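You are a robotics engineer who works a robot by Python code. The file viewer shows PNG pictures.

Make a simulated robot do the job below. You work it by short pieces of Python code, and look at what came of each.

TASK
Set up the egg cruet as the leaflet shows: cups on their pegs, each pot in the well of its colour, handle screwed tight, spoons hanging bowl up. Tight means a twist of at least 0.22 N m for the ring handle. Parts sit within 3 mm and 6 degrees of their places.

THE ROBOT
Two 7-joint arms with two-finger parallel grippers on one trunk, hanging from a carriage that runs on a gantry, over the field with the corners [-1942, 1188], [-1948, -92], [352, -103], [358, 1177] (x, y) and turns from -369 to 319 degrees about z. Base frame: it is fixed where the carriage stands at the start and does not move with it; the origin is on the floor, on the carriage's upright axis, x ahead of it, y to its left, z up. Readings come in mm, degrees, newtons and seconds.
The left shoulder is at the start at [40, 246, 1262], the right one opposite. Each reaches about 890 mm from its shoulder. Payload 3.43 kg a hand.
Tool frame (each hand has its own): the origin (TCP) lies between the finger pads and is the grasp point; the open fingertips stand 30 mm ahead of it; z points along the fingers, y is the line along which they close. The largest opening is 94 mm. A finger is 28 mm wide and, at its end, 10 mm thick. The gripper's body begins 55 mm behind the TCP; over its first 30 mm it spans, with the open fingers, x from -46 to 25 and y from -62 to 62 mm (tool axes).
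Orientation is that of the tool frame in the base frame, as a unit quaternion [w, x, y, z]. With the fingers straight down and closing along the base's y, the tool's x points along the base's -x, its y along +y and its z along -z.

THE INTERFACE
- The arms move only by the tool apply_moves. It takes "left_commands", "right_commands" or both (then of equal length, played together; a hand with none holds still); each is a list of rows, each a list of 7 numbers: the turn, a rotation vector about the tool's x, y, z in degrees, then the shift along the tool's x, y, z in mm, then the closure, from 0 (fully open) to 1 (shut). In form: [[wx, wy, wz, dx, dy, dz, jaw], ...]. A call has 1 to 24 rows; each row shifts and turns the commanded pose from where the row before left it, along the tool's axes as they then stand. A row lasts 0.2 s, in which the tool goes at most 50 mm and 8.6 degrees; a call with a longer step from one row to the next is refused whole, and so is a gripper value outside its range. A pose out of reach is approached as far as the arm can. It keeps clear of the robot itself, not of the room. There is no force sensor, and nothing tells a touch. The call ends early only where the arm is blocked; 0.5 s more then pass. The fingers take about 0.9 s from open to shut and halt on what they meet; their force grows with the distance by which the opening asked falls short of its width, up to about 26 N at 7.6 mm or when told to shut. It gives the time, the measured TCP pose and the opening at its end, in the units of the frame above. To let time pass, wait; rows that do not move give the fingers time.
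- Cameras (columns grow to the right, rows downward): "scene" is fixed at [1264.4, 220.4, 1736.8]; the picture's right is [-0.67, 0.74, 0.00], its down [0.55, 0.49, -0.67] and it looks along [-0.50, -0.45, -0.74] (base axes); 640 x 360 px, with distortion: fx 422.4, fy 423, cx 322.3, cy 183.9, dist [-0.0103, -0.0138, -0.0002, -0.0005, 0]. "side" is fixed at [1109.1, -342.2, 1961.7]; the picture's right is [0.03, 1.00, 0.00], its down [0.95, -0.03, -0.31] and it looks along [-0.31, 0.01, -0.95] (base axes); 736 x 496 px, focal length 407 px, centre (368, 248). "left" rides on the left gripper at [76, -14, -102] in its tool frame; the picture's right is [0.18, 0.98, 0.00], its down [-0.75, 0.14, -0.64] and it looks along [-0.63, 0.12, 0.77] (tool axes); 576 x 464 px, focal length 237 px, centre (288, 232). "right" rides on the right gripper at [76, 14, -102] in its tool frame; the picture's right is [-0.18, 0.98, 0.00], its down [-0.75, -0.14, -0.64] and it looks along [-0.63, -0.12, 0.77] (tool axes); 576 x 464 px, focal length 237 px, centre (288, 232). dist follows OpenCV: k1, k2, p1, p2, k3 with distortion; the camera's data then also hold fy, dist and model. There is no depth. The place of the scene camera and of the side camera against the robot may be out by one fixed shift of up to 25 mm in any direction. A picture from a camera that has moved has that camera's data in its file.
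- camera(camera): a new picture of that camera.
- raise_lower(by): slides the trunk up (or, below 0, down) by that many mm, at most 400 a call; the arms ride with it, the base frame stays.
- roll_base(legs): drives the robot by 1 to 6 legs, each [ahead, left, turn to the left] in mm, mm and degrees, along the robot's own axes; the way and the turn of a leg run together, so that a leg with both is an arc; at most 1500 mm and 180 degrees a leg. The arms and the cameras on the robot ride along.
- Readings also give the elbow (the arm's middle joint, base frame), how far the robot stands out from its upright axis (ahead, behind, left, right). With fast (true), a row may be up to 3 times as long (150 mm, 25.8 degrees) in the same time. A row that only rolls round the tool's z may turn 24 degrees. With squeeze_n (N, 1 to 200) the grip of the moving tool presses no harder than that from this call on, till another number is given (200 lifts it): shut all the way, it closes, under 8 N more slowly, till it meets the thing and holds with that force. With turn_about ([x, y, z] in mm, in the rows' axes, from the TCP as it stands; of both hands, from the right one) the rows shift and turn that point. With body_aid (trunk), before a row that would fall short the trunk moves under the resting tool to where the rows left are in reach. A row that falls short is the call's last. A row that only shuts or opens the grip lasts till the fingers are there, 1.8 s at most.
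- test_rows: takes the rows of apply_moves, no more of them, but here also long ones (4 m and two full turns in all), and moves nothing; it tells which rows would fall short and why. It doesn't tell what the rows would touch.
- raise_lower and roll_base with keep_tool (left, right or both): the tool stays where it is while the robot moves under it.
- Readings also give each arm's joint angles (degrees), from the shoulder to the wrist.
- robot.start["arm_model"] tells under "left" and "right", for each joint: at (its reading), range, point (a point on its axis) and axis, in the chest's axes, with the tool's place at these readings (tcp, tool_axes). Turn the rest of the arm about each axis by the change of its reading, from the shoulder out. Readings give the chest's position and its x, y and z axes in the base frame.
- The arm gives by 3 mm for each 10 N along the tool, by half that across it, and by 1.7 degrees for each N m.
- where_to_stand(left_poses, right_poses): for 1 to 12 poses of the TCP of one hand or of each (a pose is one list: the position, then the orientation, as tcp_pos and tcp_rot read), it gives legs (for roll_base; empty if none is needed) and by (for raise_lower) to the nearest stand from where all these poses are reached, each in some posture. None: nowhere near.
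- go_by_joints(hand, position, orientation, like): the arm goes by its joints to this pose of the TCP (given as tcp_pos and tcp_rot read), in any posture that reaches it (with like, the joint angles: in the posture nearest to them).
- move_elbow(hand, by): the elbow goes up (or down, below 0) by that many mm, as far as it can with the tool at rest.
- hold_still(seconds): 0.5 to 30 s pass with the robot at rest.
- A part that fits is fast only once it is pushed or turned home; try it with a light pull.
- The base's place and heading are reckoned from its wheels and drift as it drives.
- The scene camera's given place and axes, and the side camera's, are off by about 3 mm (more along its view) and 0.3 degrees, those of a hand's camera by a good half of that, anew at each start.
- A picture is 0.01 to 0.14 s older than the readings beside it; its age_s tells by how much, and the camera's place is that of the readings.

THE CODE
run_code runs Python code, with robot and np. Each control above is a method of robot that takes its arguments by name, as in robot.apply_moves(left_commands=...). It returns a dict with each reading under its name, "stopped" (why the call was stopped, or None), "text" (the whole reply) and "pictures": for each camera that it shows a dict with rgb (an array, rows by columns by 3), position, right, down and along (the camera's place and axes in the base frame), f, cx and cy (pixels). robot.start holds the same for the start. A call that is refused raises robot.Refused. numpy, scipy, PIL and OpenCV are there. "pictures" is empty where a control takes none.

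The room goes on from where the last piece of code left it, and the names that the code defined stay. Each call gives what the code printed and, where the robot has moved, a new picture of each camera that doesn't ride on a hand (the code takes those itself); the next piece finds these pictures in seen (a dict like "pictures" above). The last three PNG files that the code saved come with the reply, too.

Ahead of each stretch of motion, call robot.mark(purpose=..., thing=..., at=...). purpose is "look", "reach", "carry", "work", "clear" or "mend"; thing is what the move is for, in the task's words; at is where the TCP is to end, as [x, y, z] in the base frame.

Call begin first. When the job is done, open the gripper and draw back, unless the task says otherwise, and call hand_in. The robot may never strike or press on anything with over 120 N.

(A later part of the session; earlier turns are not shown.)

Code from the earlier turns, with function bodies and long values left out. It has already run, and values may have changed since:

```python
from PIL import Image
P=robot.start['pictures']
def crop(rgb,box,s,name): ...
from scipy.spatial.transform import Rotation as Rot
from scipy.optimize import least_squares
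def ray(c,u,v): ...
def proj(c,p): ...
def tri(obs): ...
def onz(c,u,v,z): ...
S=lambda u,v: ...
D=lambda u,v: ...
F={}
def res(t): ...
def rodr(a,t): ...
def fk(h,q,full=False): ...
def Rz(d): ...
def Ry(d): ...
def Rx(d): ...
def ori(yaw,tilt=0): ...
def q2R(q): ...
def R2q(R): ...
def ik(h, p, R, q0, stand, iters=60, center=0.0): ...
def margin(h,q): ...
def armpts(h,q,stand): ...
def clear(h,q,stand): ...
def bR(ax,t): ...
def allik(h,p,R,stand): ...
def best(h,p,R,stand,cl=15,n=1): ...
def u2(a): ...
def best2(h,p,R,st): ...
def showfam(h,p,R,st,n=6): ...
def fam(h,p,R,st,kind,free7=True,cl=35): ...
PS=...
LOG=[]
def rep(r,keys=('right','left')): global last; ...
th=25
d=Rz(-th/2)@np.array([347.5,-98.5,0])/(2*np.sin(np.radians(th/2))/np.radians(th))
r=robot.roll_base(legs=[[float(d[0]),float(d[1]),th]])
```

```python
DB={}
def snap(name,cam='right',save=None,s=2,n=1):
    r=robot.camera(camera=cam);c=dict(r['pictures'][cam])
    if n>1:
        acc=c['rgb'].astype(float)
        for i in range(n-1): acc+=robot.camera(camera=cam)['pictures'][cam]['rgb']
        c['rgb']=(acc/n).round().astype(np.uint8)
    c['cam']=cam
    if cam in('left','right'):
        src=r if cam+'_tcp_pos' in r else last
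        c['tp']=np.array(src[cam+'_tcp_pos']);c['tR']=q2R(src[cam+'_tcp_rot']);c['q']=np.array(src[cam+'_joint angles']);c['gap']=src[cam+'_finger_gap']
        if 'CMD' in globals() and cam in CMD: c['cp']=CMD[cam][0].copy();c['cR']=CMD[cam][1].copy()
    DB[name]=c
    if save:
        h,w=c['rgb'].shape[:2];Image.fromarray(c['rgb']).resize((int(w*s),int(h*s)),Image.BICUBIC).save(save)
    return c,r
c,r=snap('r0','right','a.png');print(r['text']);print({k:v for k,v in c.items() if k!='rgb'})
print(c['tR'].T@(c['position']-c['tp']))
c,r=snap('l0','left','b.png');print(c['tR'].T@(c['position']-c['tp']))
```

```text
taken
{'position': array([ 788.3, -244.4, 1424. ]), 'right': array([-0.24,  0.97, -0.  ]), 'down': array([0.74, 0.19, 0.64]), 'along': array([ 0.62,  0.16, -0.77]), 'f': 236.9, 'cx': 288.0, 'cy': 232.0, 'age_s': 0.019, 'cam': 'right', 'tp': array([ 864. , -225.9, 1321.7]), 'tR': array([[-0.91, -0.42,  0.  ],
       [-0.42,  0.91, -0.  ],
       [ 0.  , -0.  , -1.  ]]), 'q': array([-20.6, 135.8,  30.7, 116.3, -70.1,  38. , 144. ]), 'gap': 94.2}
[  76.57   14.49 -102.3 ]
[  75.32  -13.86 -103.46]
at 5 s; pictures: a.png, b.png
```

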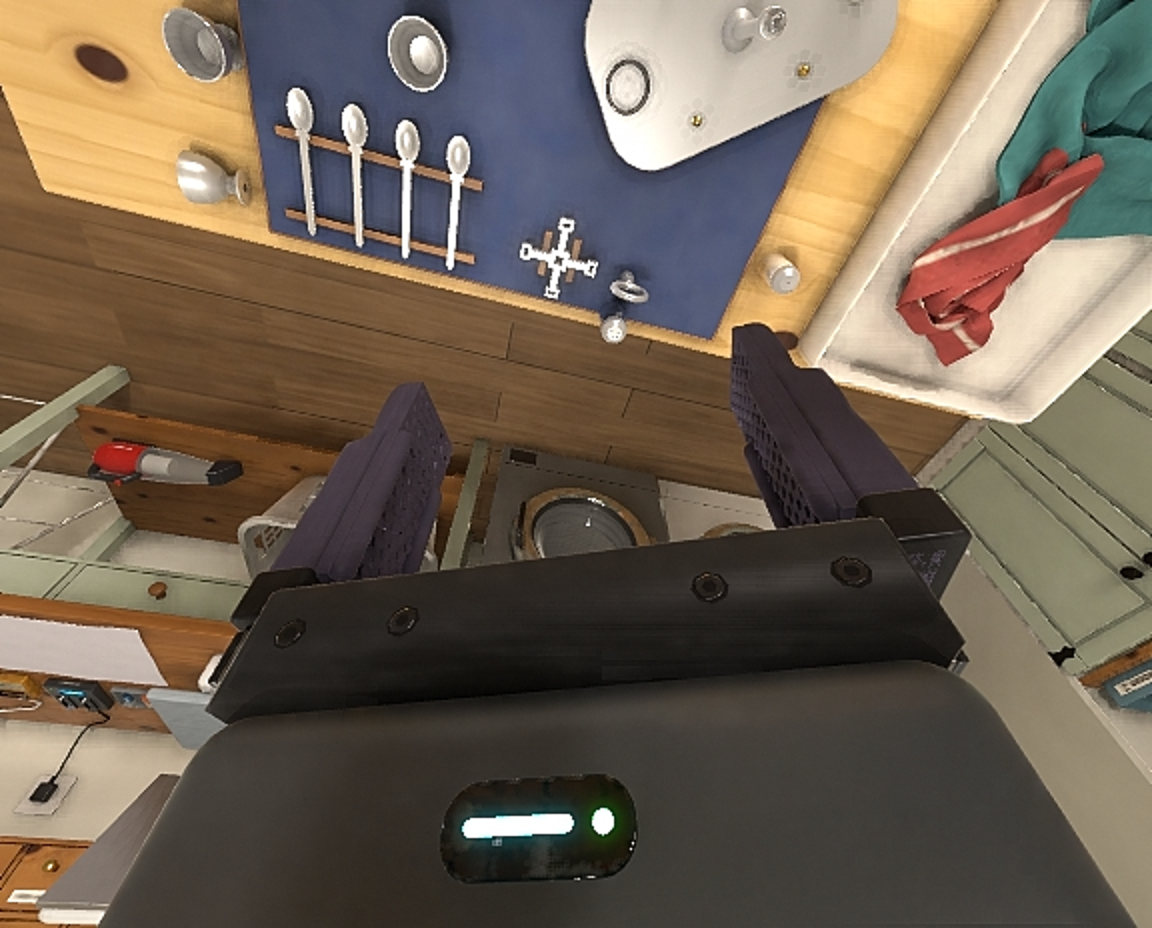

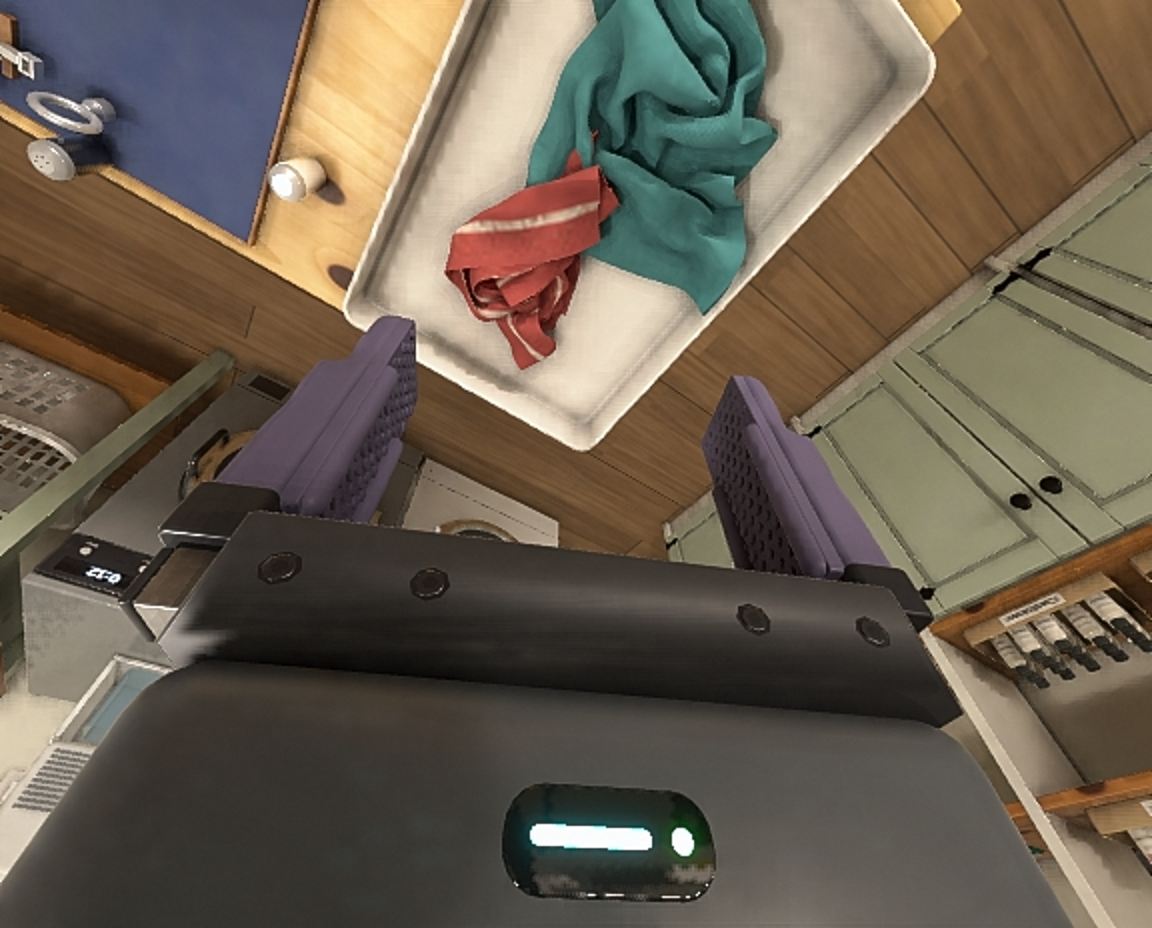

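```python
r0=DB['r0'];l0=DB['l0']
ob=[(r0,'pegC',803,70),(r0,'pegD',697,120),(r0,'wellK',628,87),(r0,'cross',559,261),(r0,'salt',786,275),(r0,'pepper',614,328),(r0,'cup1',417,52),(r0,'cup3',195,44),(r0,'sp1tip',312,235),(r0,'sp4tip',449,268),(l0,'salt',287,181),(l0,'pepper',50,159)]
r=least_squares(res,[0,0,0]);print(r.x,r.fun)
SH=r.x;G={k:v+SH for k,v in F.items()}
for k in G: print(k,G[k])
ST=(343.7,-98.7,1401.2,24.85)
for nm,p,R in [('pre',(810,-340,1130),ori(180)),('pre',(810,-370,1100),ori(200)),('cup1',(810,-370,940),ori(180)),('pegA',(663,-111,950),ori(172)),('pegA',(663,-111,1030),ori(172))]:
    print(nm);showfam('right',p,R,ST,12)
```

```text
[11.09  9.92  7.54] [ 0.41 -0.81 -0.09 -0.43  0.27 -0.35 -0.08 -0.82 -0.31  1.41 -0.08  0.86  0.39  1.98 -0.9   0.45 -0.23 -0.47  0.12  0.03  0.68 -1.15  0.34 -0.53]
pegA [ 665.38 -109.34  891.12]
pegB [ 720.73 -185.02  891.01]
pegC [740.12 -54.31 890.34]
pegD [ 795.8  -129.4   889.44]
wellK [ 788.7  -197.54  892.52]
wellW [671.99 -40.82 892.59]
posttop [ 729.87 -120.07  997.15]
postbase [ 729.95 -119.3   885.88]
cup1 [ 811.78 -369.31  925.62]
cup2 [ 771.06 -551.99  913.85]
cup3 [ 849.83 -548.62  913.48]
cup4foot [ 960.5  -545.63  885.81]
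cross [ 945.51 -224.5   892.27]
pepper [ 992.96 -150.34  926.89]
salt [899.14  11.57 911.97]
ringtop [ 949.9  -147.33  933.64]
mat1 [ 704.99 -528.06  877.4 ]
mat2 [ 998.87 -530.76  874.73]
mat3 [999.39 -16.95 864.44]
sp1tip [ 985.81 -481.88  887.37]
sp1bowl [ 876.24 -482.    888.1 ]
sp4tip [ 985.81 -339.1   886.09]
sp4bowl [ 875.57 -338.73  886.53]
pre
   [-33.  97.  29. 129. -83.   1. -22.] [ 672. -587. 1432.] m1 c216
   [-18. 106.   7. 130. -72.   4. -21.] [ 673. -575. 1484.] m12 c216
   [106. -22. 108. 130.  72.   4.   9.] [ 726.  -81. 1484.] m1 c216
   [113. -20. 114. 131.  64.   6.   7.] [ 724.  -95. 1516.] m3 c216
   [-16. 113.   1. 131. -63.   6. -19.] [ 675. -560. 1521.] m13 c216
   [-16. 117.  -2. 131. -58.   7. -19.] [ 676. -549. 1541.] m13 c216
   [125. -13. 127. 132.  48.   9.   4.] [ 720. -137. 1579.] m10 c216
   [-17. 127.  -7. 132. -47.   9. -16.] [ 679. -517. 1582.] m12 c216
   [-18. 132. -10. 132. -40.  10. -15.] [ 681. -495. 1603.] m12 c216
   [130.  -9. 132. 132.  40.  10.   3.] [ 717. -162. 1603.] m12 c216
   [134.  -6. 137. 132.  34.  11.   1.] [ 714. -186. 1622.] m10 c216
   [141.   3. 144. 133.  20.  12.  -1.] [ 708. -241. 1649.] m3 c216
pre
   [  8.  93. -17. 127. -81.  -3. -49.] [ 651. -601. 1415.] m3 c214
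   [ 96. -18. 103. 127.  78.  -2. -13.] [ 752.  -99. 1430.] m5 c216
   [ -2.  97. -10. 127. -76.  -1. -49.] [ 654. -598. 1437.] m8 c216
   [ -9. 106.  -9. 128. -65.   1. -47.] [ 661. -583. 1486.] m16 c216
   [-10. 109. -10. 128. -63.   2. -46.] [ 663. -578. 1496.] m16 c216
   [-15. 117. -12. 129. -52.   4. -44.] [ 672. -553. 1539.] m15 c216
   [117.  -9. 123. 129.  52.   4. -18.] [ 752. -149. 1539.] m14 c216
   [120.  -7. 127. 129.  47.   5. -19.] [ 751. -164. 1557.] m15 c216
   [129.  -0. 135. 130.  34.   7. -22.] [ 745. -208. 1596.] m12 c216
   [129.  -0. 135. 130.  34.   7. -22.] [ 745. -208. 1596.] m12 c216
   [-25. 140. -21. 130. -24.   9. -37.] [ 699. -455. 1618.] m7 c216
   [141.  15. 146. 130.  11.   9. -28.] [ 730. -305. 1636.] m1 c216
cup1
   [  -7.   -5.   36.  115.   -0. -106.  169.] [ 461. -300. 1062.] m3 c-31
   [ -11.    2.   26.  114.   23. -107.  157.] [ 460. -343. 1064.] m8 c-42
   [   7.  -16.   58.  113.  -48. -109. -168.] [ 507. -223. 1072.] m4 c17
   [  11.  -17.   64.  112.  -58. -111. -163.] [ 524. -208. 1078.] m4 c31
   [ -13.   21.    7.  110.   68. -113.  136.] [ 498. -434. 1086.] m2 c-37
   [ 66. -19. 102. 109.  79. -27.  25.] [ 721. -105. 1263.] m4 c105
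   [  4.  76. -30. 110. -70. -22. -45.] [ 650. -585. 1304.] m14 c105
   [ 81. -13. 119. 111.  63. -19.  19.] [ 761. -120. 1335.] m10 c105
   [  87.   80. -126.  112.  -53.  -14.  -37.] [ 697. -569. 1378.] m21 c105
   [ 97.  -0. 139. 113.  42. -10.  10.] [ 799. -180. 1419.] m8 c105
   [-62. 119.   6. 114. -31.  -7. -27.] [ 755. -504. 1453.] m4 c105
   [-64. 143. -12. 115.  -4.  -4. -13.] [ 800. -390. 1492.] m2 c105
pegA
   [ -20.    7.  -20.  126.   -1. -106. -124.] [ 419. -370. 1074.] m9 c11
   [ -21.    4.  -17.  126.   -9. -106. -121.] [ 406. -357. 1074.] m9 c21
   [ -15.   16.  -31.  126.   21. -106. -133.] [ 463. -401. 1075.] m9 c-19
   [ -22.   -3.  -11.  126.  -24. -106. -115.] [ 386. -327. 1076.] m9 c40
   [ -10.   22.  -39.  126.   36. -107. -139.] [ 500. -415. 1080.] m8 c-38
   [ -22.  -14.   -0.  125.  -47. -108. -106.] [ 364. -268. 1085.] m7 c67
   [  -3.   27.  -49.  125.   52. -109. -145.] [ 543. -423. 1088.] m6 c-53
   [   2.   29.  -55.  124.   61. -111. -148.] [ 570. -423. 1094.] m4 c-33
   [ 64.  37. -99. 122. -79. -31.  27.] [ 792. -361. 1268.] m5 c115
   [  81.   31. -121.  124.  -63.  -25.   31.] [ 818. -320. 1339.] m20 c115
   [  90.   26. -132.  125.  -54.  -22.   34.] [ 822. -287. 1379.] m15 c115
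   [ 101.   13. -147.  125.  -38.  -19.   40.] [ 811. -221. 1437.] m0 c115
pegA
   [  78.   37. -101.  133.  -84.  -19.   39.] [ 814. -348. 1334.] m0 c195
   [  88.   34. -113.  134.  -73.  -17.   40.] [ 822. -331. 1381.] m10 c195
   [  91.   33. -116.  134.  -71.  -16.   41.] [ 823. -326. 1394.] m10 c195
   [ 104.   25. -131.  135.  -55.  -13.   43.] [ 818. -286. 1460.] m9 c195
   [ 105.   25. -131.  135.  -55.  -13.   43.] [ 818. -285. 1461.] m9 c195
   [ 114.   15. -143.  135.  -40.  -11.   46.] [ 797. -237. 1515.] m4 c195
at 5 s; pictures: none, as the robot has not moved
```

```python
def rv(R): return Rot.from_matrix(R).as_rotvec()
def rexp(v): return Rot.from_rotvec(v).as_matrix()
CMD={h:(np.array(last[h+'_tcp_pos']),q2R(last[h+'_tcp_rot'])) for h in('left','right')}
JAW={'left':0.0,'right':0.0}
def jaw_for(gap): return float(np.clip(1-gap/94.0,0,1))
def plan(start,wps,v=40,w=7.5,blend=40,ease=True,roll=20):
    """wps: list of (p,R[,jaw]); returns list of (p,R,jaw) per row"""
    pts=[(np.array(start[0],float),start[1],start[2])]
    for x in wps: pts.append((np.array(x[0],float),x[1],x[2] if len(x)>2 else pts[-1][2]))
    n=len(pts)-1
    L=[];pure=[]
    for i in range(n):
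        dl=np.linalg.norm(pts[i+1][0]-pts[i][0]);r=rv(pts[i][1].T@pts[i+1][1]);an=np.degrees(np.linalg.norm(r))
        L.append(max(dl/v,an/w,1e-3))
    cum=np.r_[0,np.cumsum(L)]
    def lin(s):
        i=min(n-1,max(0,np.searchsorted(cum,s,side='right')-1));t=(s-cum[i])/L[i]
        return pts[i][0]+t*(pts[i+1][0]-pts[i][0]),pts[i][1]@rexp(t*rv(pts[i][1].T@pts[i+1][1])),pts[i][2]+t*(pts[i+1][2]-pts[i][2])
    def at(s):
        for i in range(1,n):
            d0=np.linalg.norm(pts[i][0]-pts[i-1][0]);d1=np.linalg.norm(pts[i+1][0]-pts[i][0])
            b0=min(0.5,blend/max(d0,1e-6))*L[i-1];b1=min(0.5,blend/max(d1,1e-6))*L[i]
            if blend>0 and cum[i]-b0<s<cum[i]+b1:
                t=(s-(cum[i]-b0))/(b0+b1);A=lin(cum[i]-b0);B=pts[i];C=lin(cum[i]+b1)
                p=(1-t)**2*A[0]+2*t*(1-t)*B[0]+t*t*C[0]
                R=B[1]@rexp((1-t)**2*rv(B[1].T@A[1])+t*t*rv(B[1].T@C[1]))
                return p,R,(1-t)**2*A[2]+2*t*(1-t)*B[2]+t*t*C[2]
        return lin(s)
    T=cum[-1]
    N=max(1,int(np.ceil(T+(1.4 if ease and T>0.6 else 0))))
    while True:
        sp=np.ones(N)
        if ease and N>=3: sp[0]=0.55;sp[-1]=0.35;sp[-2]=min(sp[-2],0.75) if N>3 else sp[-2]
        ss=np.cumsum(sp)/sp.sum()*T
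        out=[at(s) for s in ss[:-1]]+[pts[-1]]
        pr=[pts[0]]+out
        if all(np.linalg.norm(b[0]-a[0])<49 and np.degrees(np.linalg.norm(rv(a[1].T@b[1])))<8.5 for a,b in zip(pr,pr[1:])): return out
        N+=1
def torows(start,poses):
    rows=[];p,R=start[0],start[1]
    for p2,R2,j in poses:
        rows.append([float(x) for x in np.r_[np.degrees(rv(R.T@R2)),R.T@(p2-p),np.clip(j,0,1)]]);p,R=p2,R2
    return rows
def test(h,wps,start=None):
    st=start or CMD[h]
    rows=torows(st,[(np.array(x[0],float),x[1],0) for x in wps])
    return robot.test_rows(**{h+'_commands':rows})['text']
def go(h,wps,show=True,kw={},**k):
    st=(CMD[h][0],CMD[h][1],JAW[h]);poses=plan(st,wps,**k);rows=torows(st,poses)
    for i in range(0,len(rows),24):
        r=robot.apply_moves(**{h+'_commands':rows[i:i+24]},**kw)
        p,R,j=poses[min(i+23,len(rows)-1)];CMD[h]=(p,R);JAW[h]=j
        bad=r.get('stopped') or 'short' in r['text']
        if bad: print('!!',r['text']);break
    after(h,r,show,len(rows));return r
def after(h,r,show=True,n=0):
    global last
    last=r;LOG.append({**{k:v for k,v in r.items() if k!='pictures'},'cmd':CMD[h],'h':h})
    e=np.array(r[h+'_tcp_pos'])-CMD[h][0];er=np.degrees(rv(q2R(r[h+'_tcp_rot'])@CMD[h][1].T))
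    if show: print('rows %d t=%.1f %s pos %s err %s rot err %s gap %s q %s el %s chest z %s stopped %s'%(n,r['time'],h,r[h+'_tcp_pos'],e,er,r[h+'_finger_gap'],r[h+'_joint angles'],r[h+'_elbow'],r['chest position'][2],r['stopped']))
W=[((835,-290,1190),ori(105)),((812,-345,1060),ori(185)),((812,-369,945),ori(185)),((812,-369,1020),ori(185)),((690,-200,1030),ori(180)),((665,-109,1010),ori(172)),((665,-109,955),ori(172))]
print(test('right',W))
q0=np.array(last['right_joint angles'])
showfam('right',(812,-345,1060),ori(185),ST,20)
```

```text
right hand would fall short: row 6, 7 (row 6: joint 1, 2 at its end (1 is at the shoulder); short by 76.0 mm and 6.0 degrees; another posture of the arm reaches the last pose; with body_aid the robot looks for a place from which the rows are in reach)
   [ 85. -23.  99. 124.  83. -10.   9.] [ 732.  -76. 1366.] m0 c215
   [ 35.  84. -47. 124. -83. -10. -33.] [ 670. -587. 1366.] m1 c200
   [-65.  96.  48. 124. -74.  -7. -32.] [ 679. -583. 1407.] m1 c213
   [ 115.   84. -132.  124.  -74.   -7.  -32.] [ 679. -583. 1407.] m10 c213
   [ 93. -21. 108. 124.  74.  -7.   8.] [ 740.  -82. 1407.] m2 c216
   [-55.  97.  37. 125. -73.  -7. -31.] [ 682. -582. 1415.] m11 c215
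   [ 125.   83. -143.  125.  -73.   -7.  -31.] [ 682. -582. 1415.] m4 c215
   [-38. 103.  15. 125. -65.  -4. -30.] [ 691. -570. 1451.] m19 c216
   [101. -18. 117. 125.  65.  -4.   6.] [ 748.  -97. 1451.] m5 c216
   [-34. 108.   8. 126. -59.  -3. -28.] [ 698. -559. 1476.] m18 c216
   [106. -15. 122. 126.  58.  -3.   4.] [ 752. -111. 1478.] m8 c216
   [-33. 113.   3. 126. -53.  -1. -27.] [ 704. -545. 1498.] m18 c216
   [110. -13. 126. 126.  53.  -1.   3.] [ 755. -125. 1498.] m10 c216
   [115.  -9. 132. 127.  46.  -0.   1.] [ 758. -145. 1523.] m14 c216
   [-33. 126.  -6. 127. -38.   1. -23.] [ 721. -499. 1549.] m17 c216
   [120.  -4. 137. 127.  38.   1.  -1.] [ 760. -174. 1549.] m10 c216
   [-33. 128.  -7. 127. -36.   2. -22.] [ 723. -491. 1556.] m17 c216
   [121.  -2. 139. 127.  35.   2.  -1.] [ 760. -184. 1557.] m8 c216
   [-35. 137. -12. 128. -25.   3. -19.] [ 733. -450. 1581.] m10 c216
   [-38. 145. -16. 128. -15.   4. -16.] [ 742. -407. 1598.] m2 c216
at 5 s; pictures: scene, side
```

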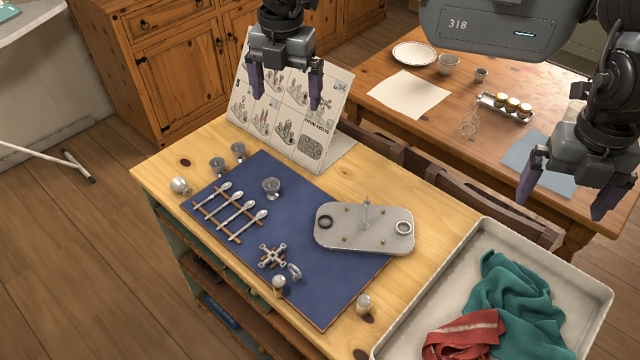

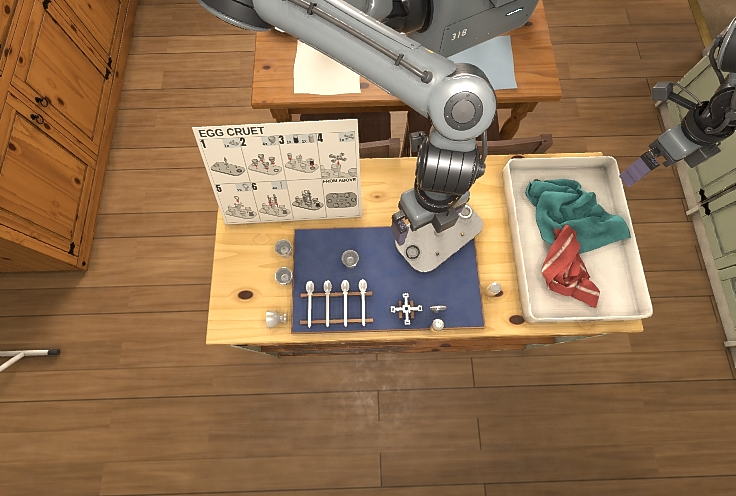

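```python
for z in (1401,1461):
  ST2=(343.7,-98.7,z,24.85)
  print('trunk',z)
  for nm,p,R in [('pre',(805,-300,1060),ori(185)),('cup1',(812,-369,945),ori(185)),('cup1up',(812,-369,1010),ori(185)),('cup2',(771,-552,940),ori(185)),('cup2up',(771,-552,1000),ori(185)),('cup3',(850,-549,940),ori(185)),('cup3up',(850,-549,1000),ori(185)),('cup4',(960,-590,905),ori(-90,-25))]:
    s=allik('right',p,R,ST2);s=s[(s[:,2]<-10)&(s[:,0]>0)&(s[:,5]>-75)&(s[:,1]<90)]
    print(nm)
    if len(s)==0: continue
    s=s[np.argsort(-s[:,2])]
    for q in s[np.unique(np.linspace(0,len(s)-1,4).astype(int))]: print('   ',q.round(0),(Rz(24.85)@fk('right',q,True)[2][3]+ST2[:3]).round(0))
```

```text
trunk 1401
pre
    [ 70.  79. -83. 126. -82. -10. -24.] [ 705. -562. 1372.]
    [ 108.   76. -126.  127.  -73.   -7.  -22.] [ 715. -555. 1416.]
    [ 109.   76. -127.  127.  -72.   -7.  -22.] [ 715. -554. 1417.]
cup1
    [  3.  75. -28. 110. -72. -22. -49.] [ 649. -585. 1302.]
    [ 19.  80. -49. 111. -66. -19. -47.] [ 665. -584. 1328.]
    [ 56.  82. -90. 112. -60. -16. -44.] [ 682. -578. 1356.]
    [ 101.   77. -142.  113.  -50.  -13.  -40.] [ 707. -562. 1394.]
cup1up
    [  0.  81. -18. 118. -79. -16. -42.] [ 651. -595. 1337.]
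    [ 37.  86. -60. 119. -71. -13. -40.] [ 663. -592. 1371.]
    [ 42.  86. -64. 119. -71. -13. -40.] [ 664. -592. 1373.]
cup2
cup2up
cup3
cup3up
cup4
    [  54.   62. -111.   24.  -39.   61. -170.] [ 733. -504. 1283.]
    [  60.   67. -125.   36.  -19.   60. -151.] [ 726. -525. 1308.]
    [  46.   60. -140.   17.   44.   64.  -94.] [ 710. -514. 1256.]
    [  64.   65. -147.   36.   19.   60. -118.] [ 726. -525. 1308.]
trunk 1461
pre
    [ 40.  74. -59. 119. -80. -19. -30.] [ 697. -557. 1380.]
    [ 65.  76. -89. 120. -73. -16. -29.] [ 711. -554. 1414.]
    [  93.   74. -121.  121.  -65.  -13.  -26.] [ 726. -544. 1451.]
    [ 112.   68. -145.  122.  -56.  -10.  -24.] [ 742. -525. 1490.]
cup1
    [  1.  68. -29. 102. -67. -27. -58.] [ 640. -572. 1319.]
    [ 18.  74. -53. 103. -59. -22. -54.] [ 666. -571. 1353.]
    [  61.   76. -106.  104.  -48.  -16.  -47.] [ 705. -556. 1399.]
    [  90.   70. -143.  105.  -38.  -12.  -40.] [ 738. -530. 1436.]
cup1up
    [  2.  75. -25. 111. -73. -22. -49.] [ 648. -586. 1361.]
    [ 22.  80. -51. 112. -66. -19. -46.] [ 666. -584. 1394.]
    [  69.   82. -103.  113.  -59.  -15.  -43.] [ 686. -577. 1426.]
    [ 101.   78. -141.  113.  -52.  -13.  -40.] [ 704. -564. 1455.]
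cup2
cup2up
cup3
    [  5.  84. -48.  83. -47.  -1. -75.] [ 648. -597. 1402.]
    [ 18.  85. -63.  83. -45.  -0. -73.] [ 653. -595. 1408.]
    [  53.   85. -102.   84.  -41.    2.  -70.] [ 664. -591. 1420.]
    [  91.   82. -146.   85.  -35.    4.  -65.] [ 681. -581. 1436.]
cup3up
cup4
at 5 s; pictures: none, as the robot has not moved
```

```python
def famU(h,p,R,st,free7=True,q2max=95):
    s=allik(h,p,R,st)
    if free7: s=np.vstack([s,allik(h,p,R@Rz(180),st)])
    if len(s)==0: return -1
    s=s[(s[:,2]<40)&(s[:,5]>-75)&(s[:,1]<90)]
    if len(s)==0: return -1
    m=margin(h,s);m[:,3]=np.minimum(s[:,3]-12,144-s[:,3]);m[:,1]=np.minimum(m[:,1],q2max-s[:,1]);m=m.min(1);o=np.argsort(-m)
    for i in o[::max(1,len(o)//15)]:
        if clear(h,s[i],st)>35: return m[i]
    return -2
PS=[('c1',(812,-369,945),ori(90)),('c1u',(812,-369,1010),ori(90)),('c2',(771,-552,940),ori(90)),('c2u',(771,-552,1000),ori(90)),('c3',(850,-549,940),ori(90)),('c3u',(850,-549,1000),ori(90)),('c4',(960,-590,905),ori(-90,-25)),('pA',(665,-109,955),ori(90)),('pAu',(665,-109,1000),ori(90)),('pC',(740,-54,955),ori(90)),('pep',(993,-150,940),ori(90)),('salt',(899,12,935),ori(90)),('crs',(945,-224,915),ori(90)),('post',(730,-120,1060),ori(90))]
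print('        ',''.join('%5s'%n for n,_,_ in PS))
for hd in (-5,0,5,10,15,20,25):
  for z in (1340,1400,1460):
    st=(344,-99,z,hd)
    print('%3d'%hd,z,''.join('%5d'%famU('right',p,R,st) for n,p,R in PS))
for hd in (10,25):
  print(hd)
  for p in [(771,-552,940),(771,-552,1000)]:
    print(p);showfam('right',p,ori(185),(344,-99,1460,hd),14)
```

```text
c1  c1u   c2  c2u   c3  c3u   c4   pA  pAu   pC  pep salt  crs post
 -5 1340    23   20   22   18   23   19   -1   22   23   17   -1   -1   20   24
 -5 1400    25   22   27   22   26   23   -1   23   22   16   -1   -1   18   25
 -5 1460    28   25   31   27   30   26   -1   23   23   16   -1   -1   13   24
  0 1340    22   18   20   14   22   18   -1   25   24   20   -1    0   23   26
  0 1400    26   22   26   20   25   22   -1   24   23   20    5    0   24   24
  0 1460    30   26   32   26   30   25   -1   24   24   20   -1   -1   21   25
  5 1340    19   15   18   10   21   16    4   23   21   25   18    6   24   23
  5 1400    26   19   22   18   25   21   -1   24   23   25   13    6   26   22
  5 1460    29   25   27   22   31   25   -1   24   22   24    7    3   27   24
 10 1340    18   16   10    5   20   13   11   22   18   24   21   15   24   21
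 10 1400    25   20   16   10   25   20   -1   23   23   25   21   13   27   23
 10 1460    29   24   22   16   31   25   -1   24   21   26   19   11   29   23
 15 1340    21   14   12   -1   13   10   17   18   14   24   22   23   24   18
 15 1400    25   19   15   12   18   13   10   23   20   25   24   21   27   22
 15 1460    32   24   21   15   24   18   -1   25   22   25   25   18   30   21
 20 1340    17    9   -1   -1   11   -1   24   15   10   24   22   23   24   14
 20 1400    21   16   15   -1   16   11   17   22   16   24   25   24   28   18
 20 1460    27   21   24   15   21   16   -1   25   23   24   28   25   31   21
 25 1340     9    3   -1   -1    7   -1   23   12    6   21   23   23   24   10
 25 1400    15    8   10   -1   17    7   23   19   13   23   26   25   28   14
 25 1460    22   15   19   10   21   17   -1   23   21   25   29   27   32   20
10
(771, -552, 940)
   [  2.   2.  42.  94.   1. -96. 142.] [ 464. -359. 1123.] m19 c-31
   [  1.   3.  38.  93.  13. -96. 133.] [ 463. -364. 1123.] m19 c-31
   [  4.   1.  50.  92. -28. -96. 163.] [ 477. -353. 1124.] m9 c-35
   [  1.   6.  30.  91.  43. -97. 111.] [ 470. -381. 1126.] m18 c-44
   [  3.  10.  25.  86.  66. -99.  94.] [ 485. -399. 1131.] m16 c-36
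   [  13.    3.   62.   84.  -77. -100. -160.] [ 523. -363. 1135.] m7 c-52
   [ -4.  52.   1.  83. -80. -37. -97.] [ 490. -593. 1249.] m4 c57
   [ -2.  57.  -8.  84. -76. -31. -94.] [ 498. -609. 1272.] m8 c78
   [ 63.  -5. 105.  85.  71. -25.  15.] [ 722. -286. 1299.] m13 c105
   [ 69.  -2. 113.  87.  65. -19.  11.] [ 737. -296. 1328.] m19 c105
   [ 25.  74. -58.  88. -58. -13. -80.] [ 546. -637. 1360.] m26 c105
   [ 57.  76. -98.  90. -49.  -7. -73.] [ 573. -634. 1394.] m35 c105
   [  75.   74. -121.   91.  -44.   -4.  -69.] [ 590. -629. 1413.] m26 c105
   [ 92.  17. 146.  92.  33.   0. -13.] [ 761. -395. 1445.] m1 c105
(771, -552, 1000)
   [   2.    3.   42.  102.    1. -106.  142.] [ 469. -363. 1124.] m9 c-35
   [   5.    0.   47.  102.  -14. -106.  151.] [ 481. -348. 1124.] m9 c-43
   [   7.   -1.   51.  101.  -24. -106.  157.] [ 491. -340. 1126.] m9 c-45
   [  11.   -3.   57.  100.  -39. -108.  166.] [ 510. -330. 1130.] m6 c-47
   [  -2.   17.   20.   98.   57. -110.  109.] [ 461. -441. 1139.] m5 c-29
   [ 65.  -6.  97.  93.  81. -25.   9.] [ 727. -275. 1312.] m3 c145
   [ 72.  -5. 105.  94.  74. -19.   6.] [ 742. -280. 1346.] m10 c145
   [ 15.  78. -40.  96. -67. -14. -76.] [ 529. -649. 1381.] m17 c145
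   [ 40.  81. -70.  97. -61. -10. -73.] [ 542. -650. 1406.] m23 c145
   [  94.   79. -133.   98.  -52.   -4.  -68.] [ 568. -643. 1445.] m14 c145
   [-65. 109.  17. 100. -41.   0. -61.] [ 599. -626. 1483.] m1 c145
   [-61. 117.   5. 101. -30.   4. -55.] [ 628. -604. 1509.] m5 c145
   [-61. 129.  -7. 102. -15.   6. -46.] [ 668. -561. 1535.] m5 c145
   [-64. 141. -17. 102.  -0.   7. -37.] [ 704. -511. 1544.] m2 c145
25
(771, -552, 940)
   [ -1.  -2.  65.  99.   2. -97. 133.] [ 496. -316. 1120.] m18 c-38
   [  1.  -3.  70.  99. -16. -97. 145.] [ 504. -310. 1120.] m18 c-37
   [  3.  -3.  75.  98. -30. -97. 155.] [ 514. -308. 1121.] m17 c-33
   [ -5.   3.  53.  96.  45. -98. 103.] [ 494. -347. 1123.] m17 c-39
   [  -6.    7.   46.   93.   66. -100.   88.] [ 502. -371. 1127.] m15 c-42
   [  -7.   13.   40.   89.   84. -104.   76.] [ 510. -398. 1134.] m0 c-49
   [ 146.  137. -145.   90.  -80.  -37. -101.] [ 488. -573. 1250.] m2 c58
   [-38.  49.  31.  91. -75. -31. -98.] [ 496. -592. 1277.] m9 c82
   [ 65.  14. 119.  92.  68. -25.   2.] [ 788. -285. 1308.] m16 c105
   [ 71.  19. 126.  94.  61. -19.  -3.] [ 804. -303. 1342.] m21 c105
   [ 79.  24. 133.  95.  53. -13.  -9.] [ 814. -329. 1380.] m14 c105
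   [ 87.  32. 140.  97.  42.  -8. -16.] [ 816. -367. 1420.] m7 c105
   [158.  85. 140.  98. -27.  -2. -64.] [ 651. -602. 1461.] m7 c105
   [-65. 116. -22.  99.  -1.   1. -46.] [ 738. -529. 1490.] m1 c105
(771, -552, 1000)
   [  -1.   -1.   65.  107.    2. -106.  133.] [ 499. -322. 1121.] m9 c-33
   [   3.   -3.   71.  107.  -14. -106.  142.] [ 517. -306. 1121.] m9 c-26
   [  10.   -3.   80.  106.  -36. -108.  154.] [ 547. -290. 1126.] m7 c-6
   [  16.   -2.   88.  104.  -52. -110.  163.] [ 576. -282. 1133.] m5 c16
   [ -16.   16.   38.  102.   69. -114.   97.] [ 476. -435. 1146.] m1 c-30
   [ 66.  12. 110. 100.  80. -25.  -4.] [ 792. -273. 1319.] m4 c145
   [ 123.  119. -141.  101.  -72.  -19.  -84.] [ 512. -629. 1358.] m6 c145
   [ 78.  18. 119. 102.  67. -16. -10.] [ 815. -294. 1380.] m17 c145
   [  97.  108. -132.  104.  -56.  -10.  -76.] [ 553. -637. 1429.] m15 c145
   [  55.  102. -103.  105.  -43.   -4.  -69.] [ 594. -627. 1477.] m39 c145
   [107.  39. 137. 106.  31.  -1. -28.] [ 805. -407. 1511.] m10 c145
   [116.  46. 140. 107.  19.   1. -35.] [ 783. -451. 1534.] m7 c145
   [146.  66. 139. 107. -12.   2. -52.] [ 697. -558. 1543.] m8 c145
   [133.  59. 142. 107.  -1.   3. -46.] [ 730. -523. 1549.] m5 c145
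at 5 s; pictures: none, as the robot has not moved
```

```python
def wfk(h,q,st):
    p,R,pts,_=fk(h,q,True);Rb=Rz(st[3]);return Rb@p+st[:3],Rb@R,(Rb@pts.T).T+st[:3]
s=allik('right',(812,-335,1040),ori(185),ST);s=s[(s[:,2]<-10)&(s[:,0]>0)];print(s.round(0))
q1=s[np.argmin(np.abs(s[:,0]-90))];print(q1)
for t in np.linspace(0,1,11):
    q=q0+(q1-q0)*t;p,R,pts=wfk('right',q,ST);print(p.round(0),R[:,2],pts[3].round(0),'c%.0f'%clear('right',q,ST))
```

```text
[[  94.   83. -114.  123.  -73.  -10.  -31.]
 [  35.   81.  -49.  122.  -82.  -13.  -33.]
 [  87.   83. -106.  123.  -74.  -10.  -32.]]
[  87.18   82.89 -106.19  122.82  -74.06  -10.45  -31.64]
[ 863. -226. 1321.] [-0. -0. -1.] [ 682. -461. 1630.] c216
[ 881. -299. 1318.] [ 0.07  0.01 -1.  ] [ 651. -505. 1620.] c216
[ 885. -361. 1301.] [ 0.1   0.02 -0.99] [ 625. -544. 1599.] c216
[ 878. -406. 1271.] [ 0.11  0.04 -0.99] [ 605. -576. 1568.] c216
[ 866. -431. 1230.] [ 0.1   0.07 -0.99] [ 594. -599. 1532.] c216
[ 853. -435. 1186.] [ 0.07  0.1  -0.99] [ 592. -614. 1494.] c216
[ 841. -423. 1142.] [ 0.04  0.13 -0.99] [ 600. -620. 1457.] c216
[ 830. -400. 1105.] [ 0.01  0.13 -0.99] [ 615. -618. 1426.] c216
[ 821. -373. 1075.] [-0.02  0.12 -0.99] [ 637. -609. 1403.] c212
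[ 814. -350. 1053.] [-0.02  0.07 -1.  ] [ 662. -595. 1390.] c209
[ 812. -335. 1040.] [ 0. -0. -1.] [ 688. -577. 1389.] c205
at 5 s; pictures: none, as the robot has not moved
```

```python
pT=np.array([812,-345,1030.]);RT=ori(185)
robot.mark(purpose='reach',thing='egg cup',at=[812,-369,940])
r=robot.go_by_joints(hand='right',position=pT.tolist(),orientation=R2q(RT),like=[80,83,-100,122,-72,-11,-34])
CMD['right']=(pT,RT);after('right',r);print(r['text'][:200])
c,_=snap('r1','right','a.png',n=3)
```

```text
rows 0 t=9.1 right pos [812.6, -345.3, 1029.1] err [ 0.6 -0.3 -0.9] rot err [ 0.    0.   -0.07] gap 94.2 q [72.5, 84.3, -92.8, 121.7, -73.6, -11.9, -34.5] el [680.5, -582.4, 1378.9] chest z 1401.5 stopped None
time: 9.1
left_tcp_pos: [752.0, 220.8, 1294.1]
left_tcp_rot: [0.0, -0.215, 0.977, 0.001]
left_finger_gap: 94.0
left_joint angles: [121.9, 22.3, -108.1, 92.9, -83.5, 28.9, 157.5]
left_elbow: [492.9, 35
at 9 s; pictures: scene, side, a.png
```

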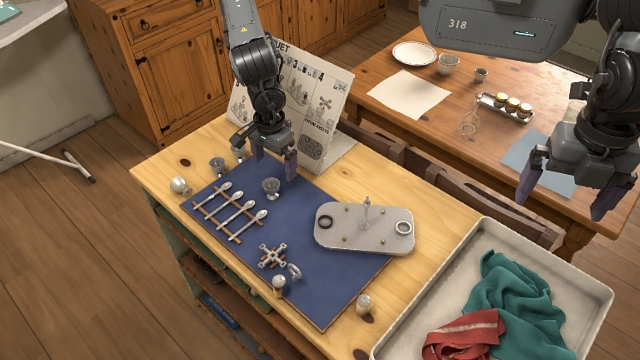

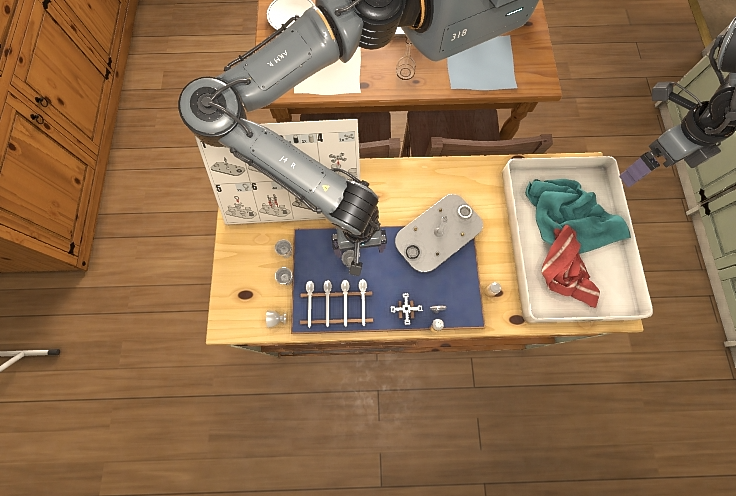

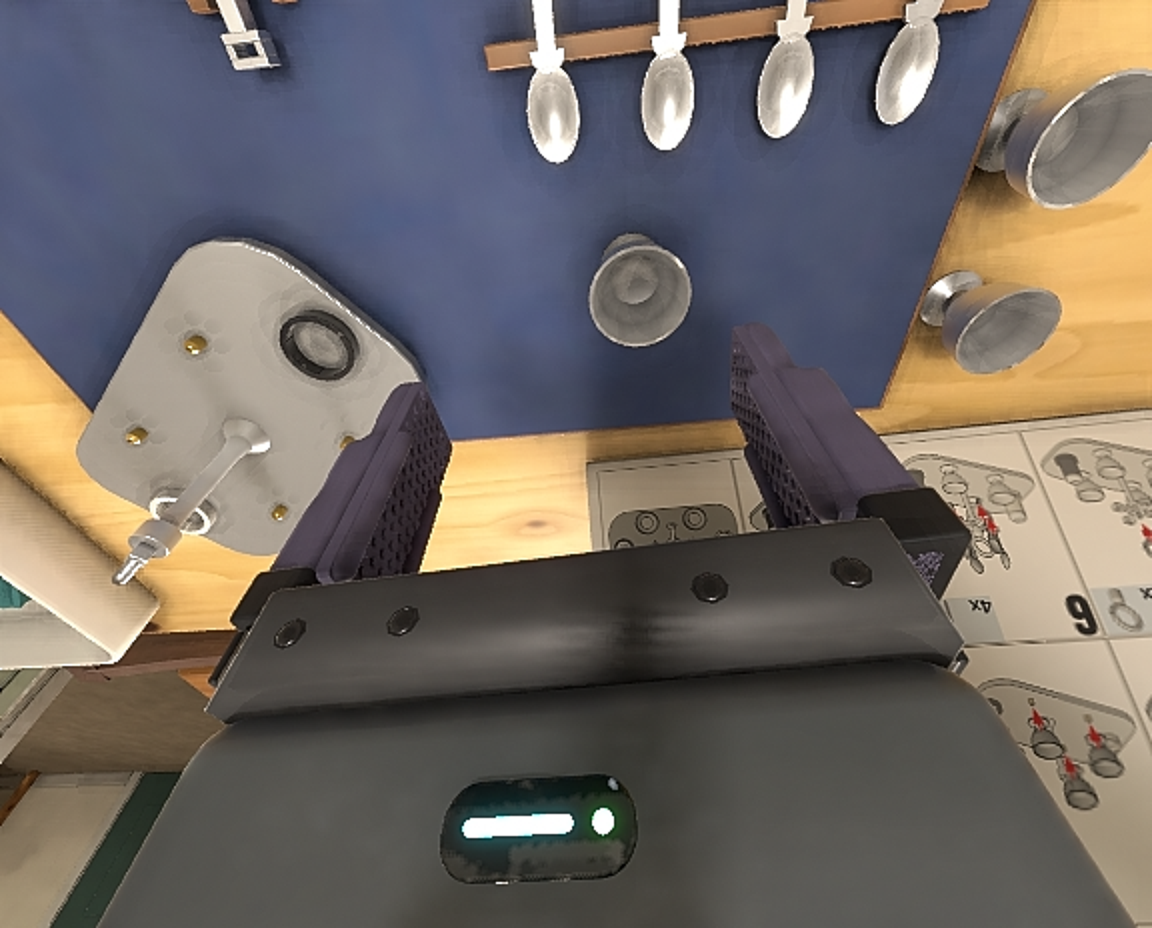

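```python
from PIL import ImageDraw
def zoom(c,box,s,name=None,pts=None,lines=None,step=None,gain=None):
    if isinstance(c,str): c=DB[c]
    x0,y0,x1,y1=[int(v) for v in box]
    im=Image.fromarray(c['rgb']).crop((x0,y0,x1,y1))
    if gain:
        a=np.array(im).astype(float);lo,hi=np.percentile(a,[1,99.5]);im=Image.fromarray(np.clip((a-lo)/(hi-lo)*255,0,255).astype(np.uint8))
    im=im.resize((int((x1-x0)*s),int((y1-y0)*s)),Image.BICUBIC);d=ImageDraw.Draw(im)
    step=step or (10 if s>=5 else 20 if s>=2.5 else 50)
    for x in range((x0//step+1)*step,x1,step): d.line([((x-x0)*s,0),((x-x0)*s,7)],fill=(255,0,0));d.text(((x-x0)*s-8,8),str(x),fill=(255,0,0))
    for y in range((y0//step+1)*step,y1,step): d.line([(0,(y-y0)*s),(7,(y-y0)*s)],fill=(255,0,0));d.text((9,(y-y0)*s-5),str(y),fill=(255,0,0))
    if pts is not None:
        for u,v in np.atleast_2d(pts): X,Y=(u-x0)*s,(v-y0)*s;d.line([(X-4,Y),(X+4,Y)],fill=(0,255,0));d.line([(X,Y-4),(X,Y+4)],fill=(0,255,0))
    for l in (lines or []):
        d.line([((u-x0)*s,(v-y0)*s) for u,v in l],fill=(255,0,255))
    if name: im.save(name)
    return im
def hcat(ims,name):
    W=sum(i.width for i in ims)+5*len(ims);H=max(i.height for i in ims);o=Image.new('RGB',(W,H));x=0
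    for i in ims:o.paste(i,(x,0));x+=i.width+5
    o.save(name);return o
for n in('r0','r1'):
    c=DB[n];p,R=(c['cp'],c['cR']) if 'cp' in c else (c['tp'],c['tR'])
    print(R.T@(c['position']-p),np.round(R.T@c['right'],4).tolist(),np.round(R.T@c['down'],4).tolist(),np.round(R.T@c['along'],4).tolist(),c['position'])
for i in range(2): print(robot.camera(camera='right')['pictures']['right']['position'])
zoom('r1',(30,110,220,305),6,'a.png')
zoom('r1',(230,0,400,190),6,'b.png')
im=Image.fromarray(DB['r1']['rgb']).crop((280,190,576,420)).rotate(180).resize((296*4,230*4),Image.BICUBIC);im.save('c.png')
```

```text
[  76.57   14.49 -102.3 ] [-0.1811, 0.9835, -0.0006] [-0.755, -0.1395, -0.6407] [-0.6301, -0.1156, 0.7678] [ 788.3 -244.4 1424. ]
[  75.57   13.94 -101.6 ] [-0.1838, 0.9829, -0.0003] [-0.7524, -0.1409, -0.6435] [-0.6325, -0.1181, 0.7655] [ 888.5 -352.3 1131.6]
[ 888.5 -352.3 1131.6]
[ 888.5 -352.3 1131.6]
at 9 s; pictures: a.png, b.png, c.png
```

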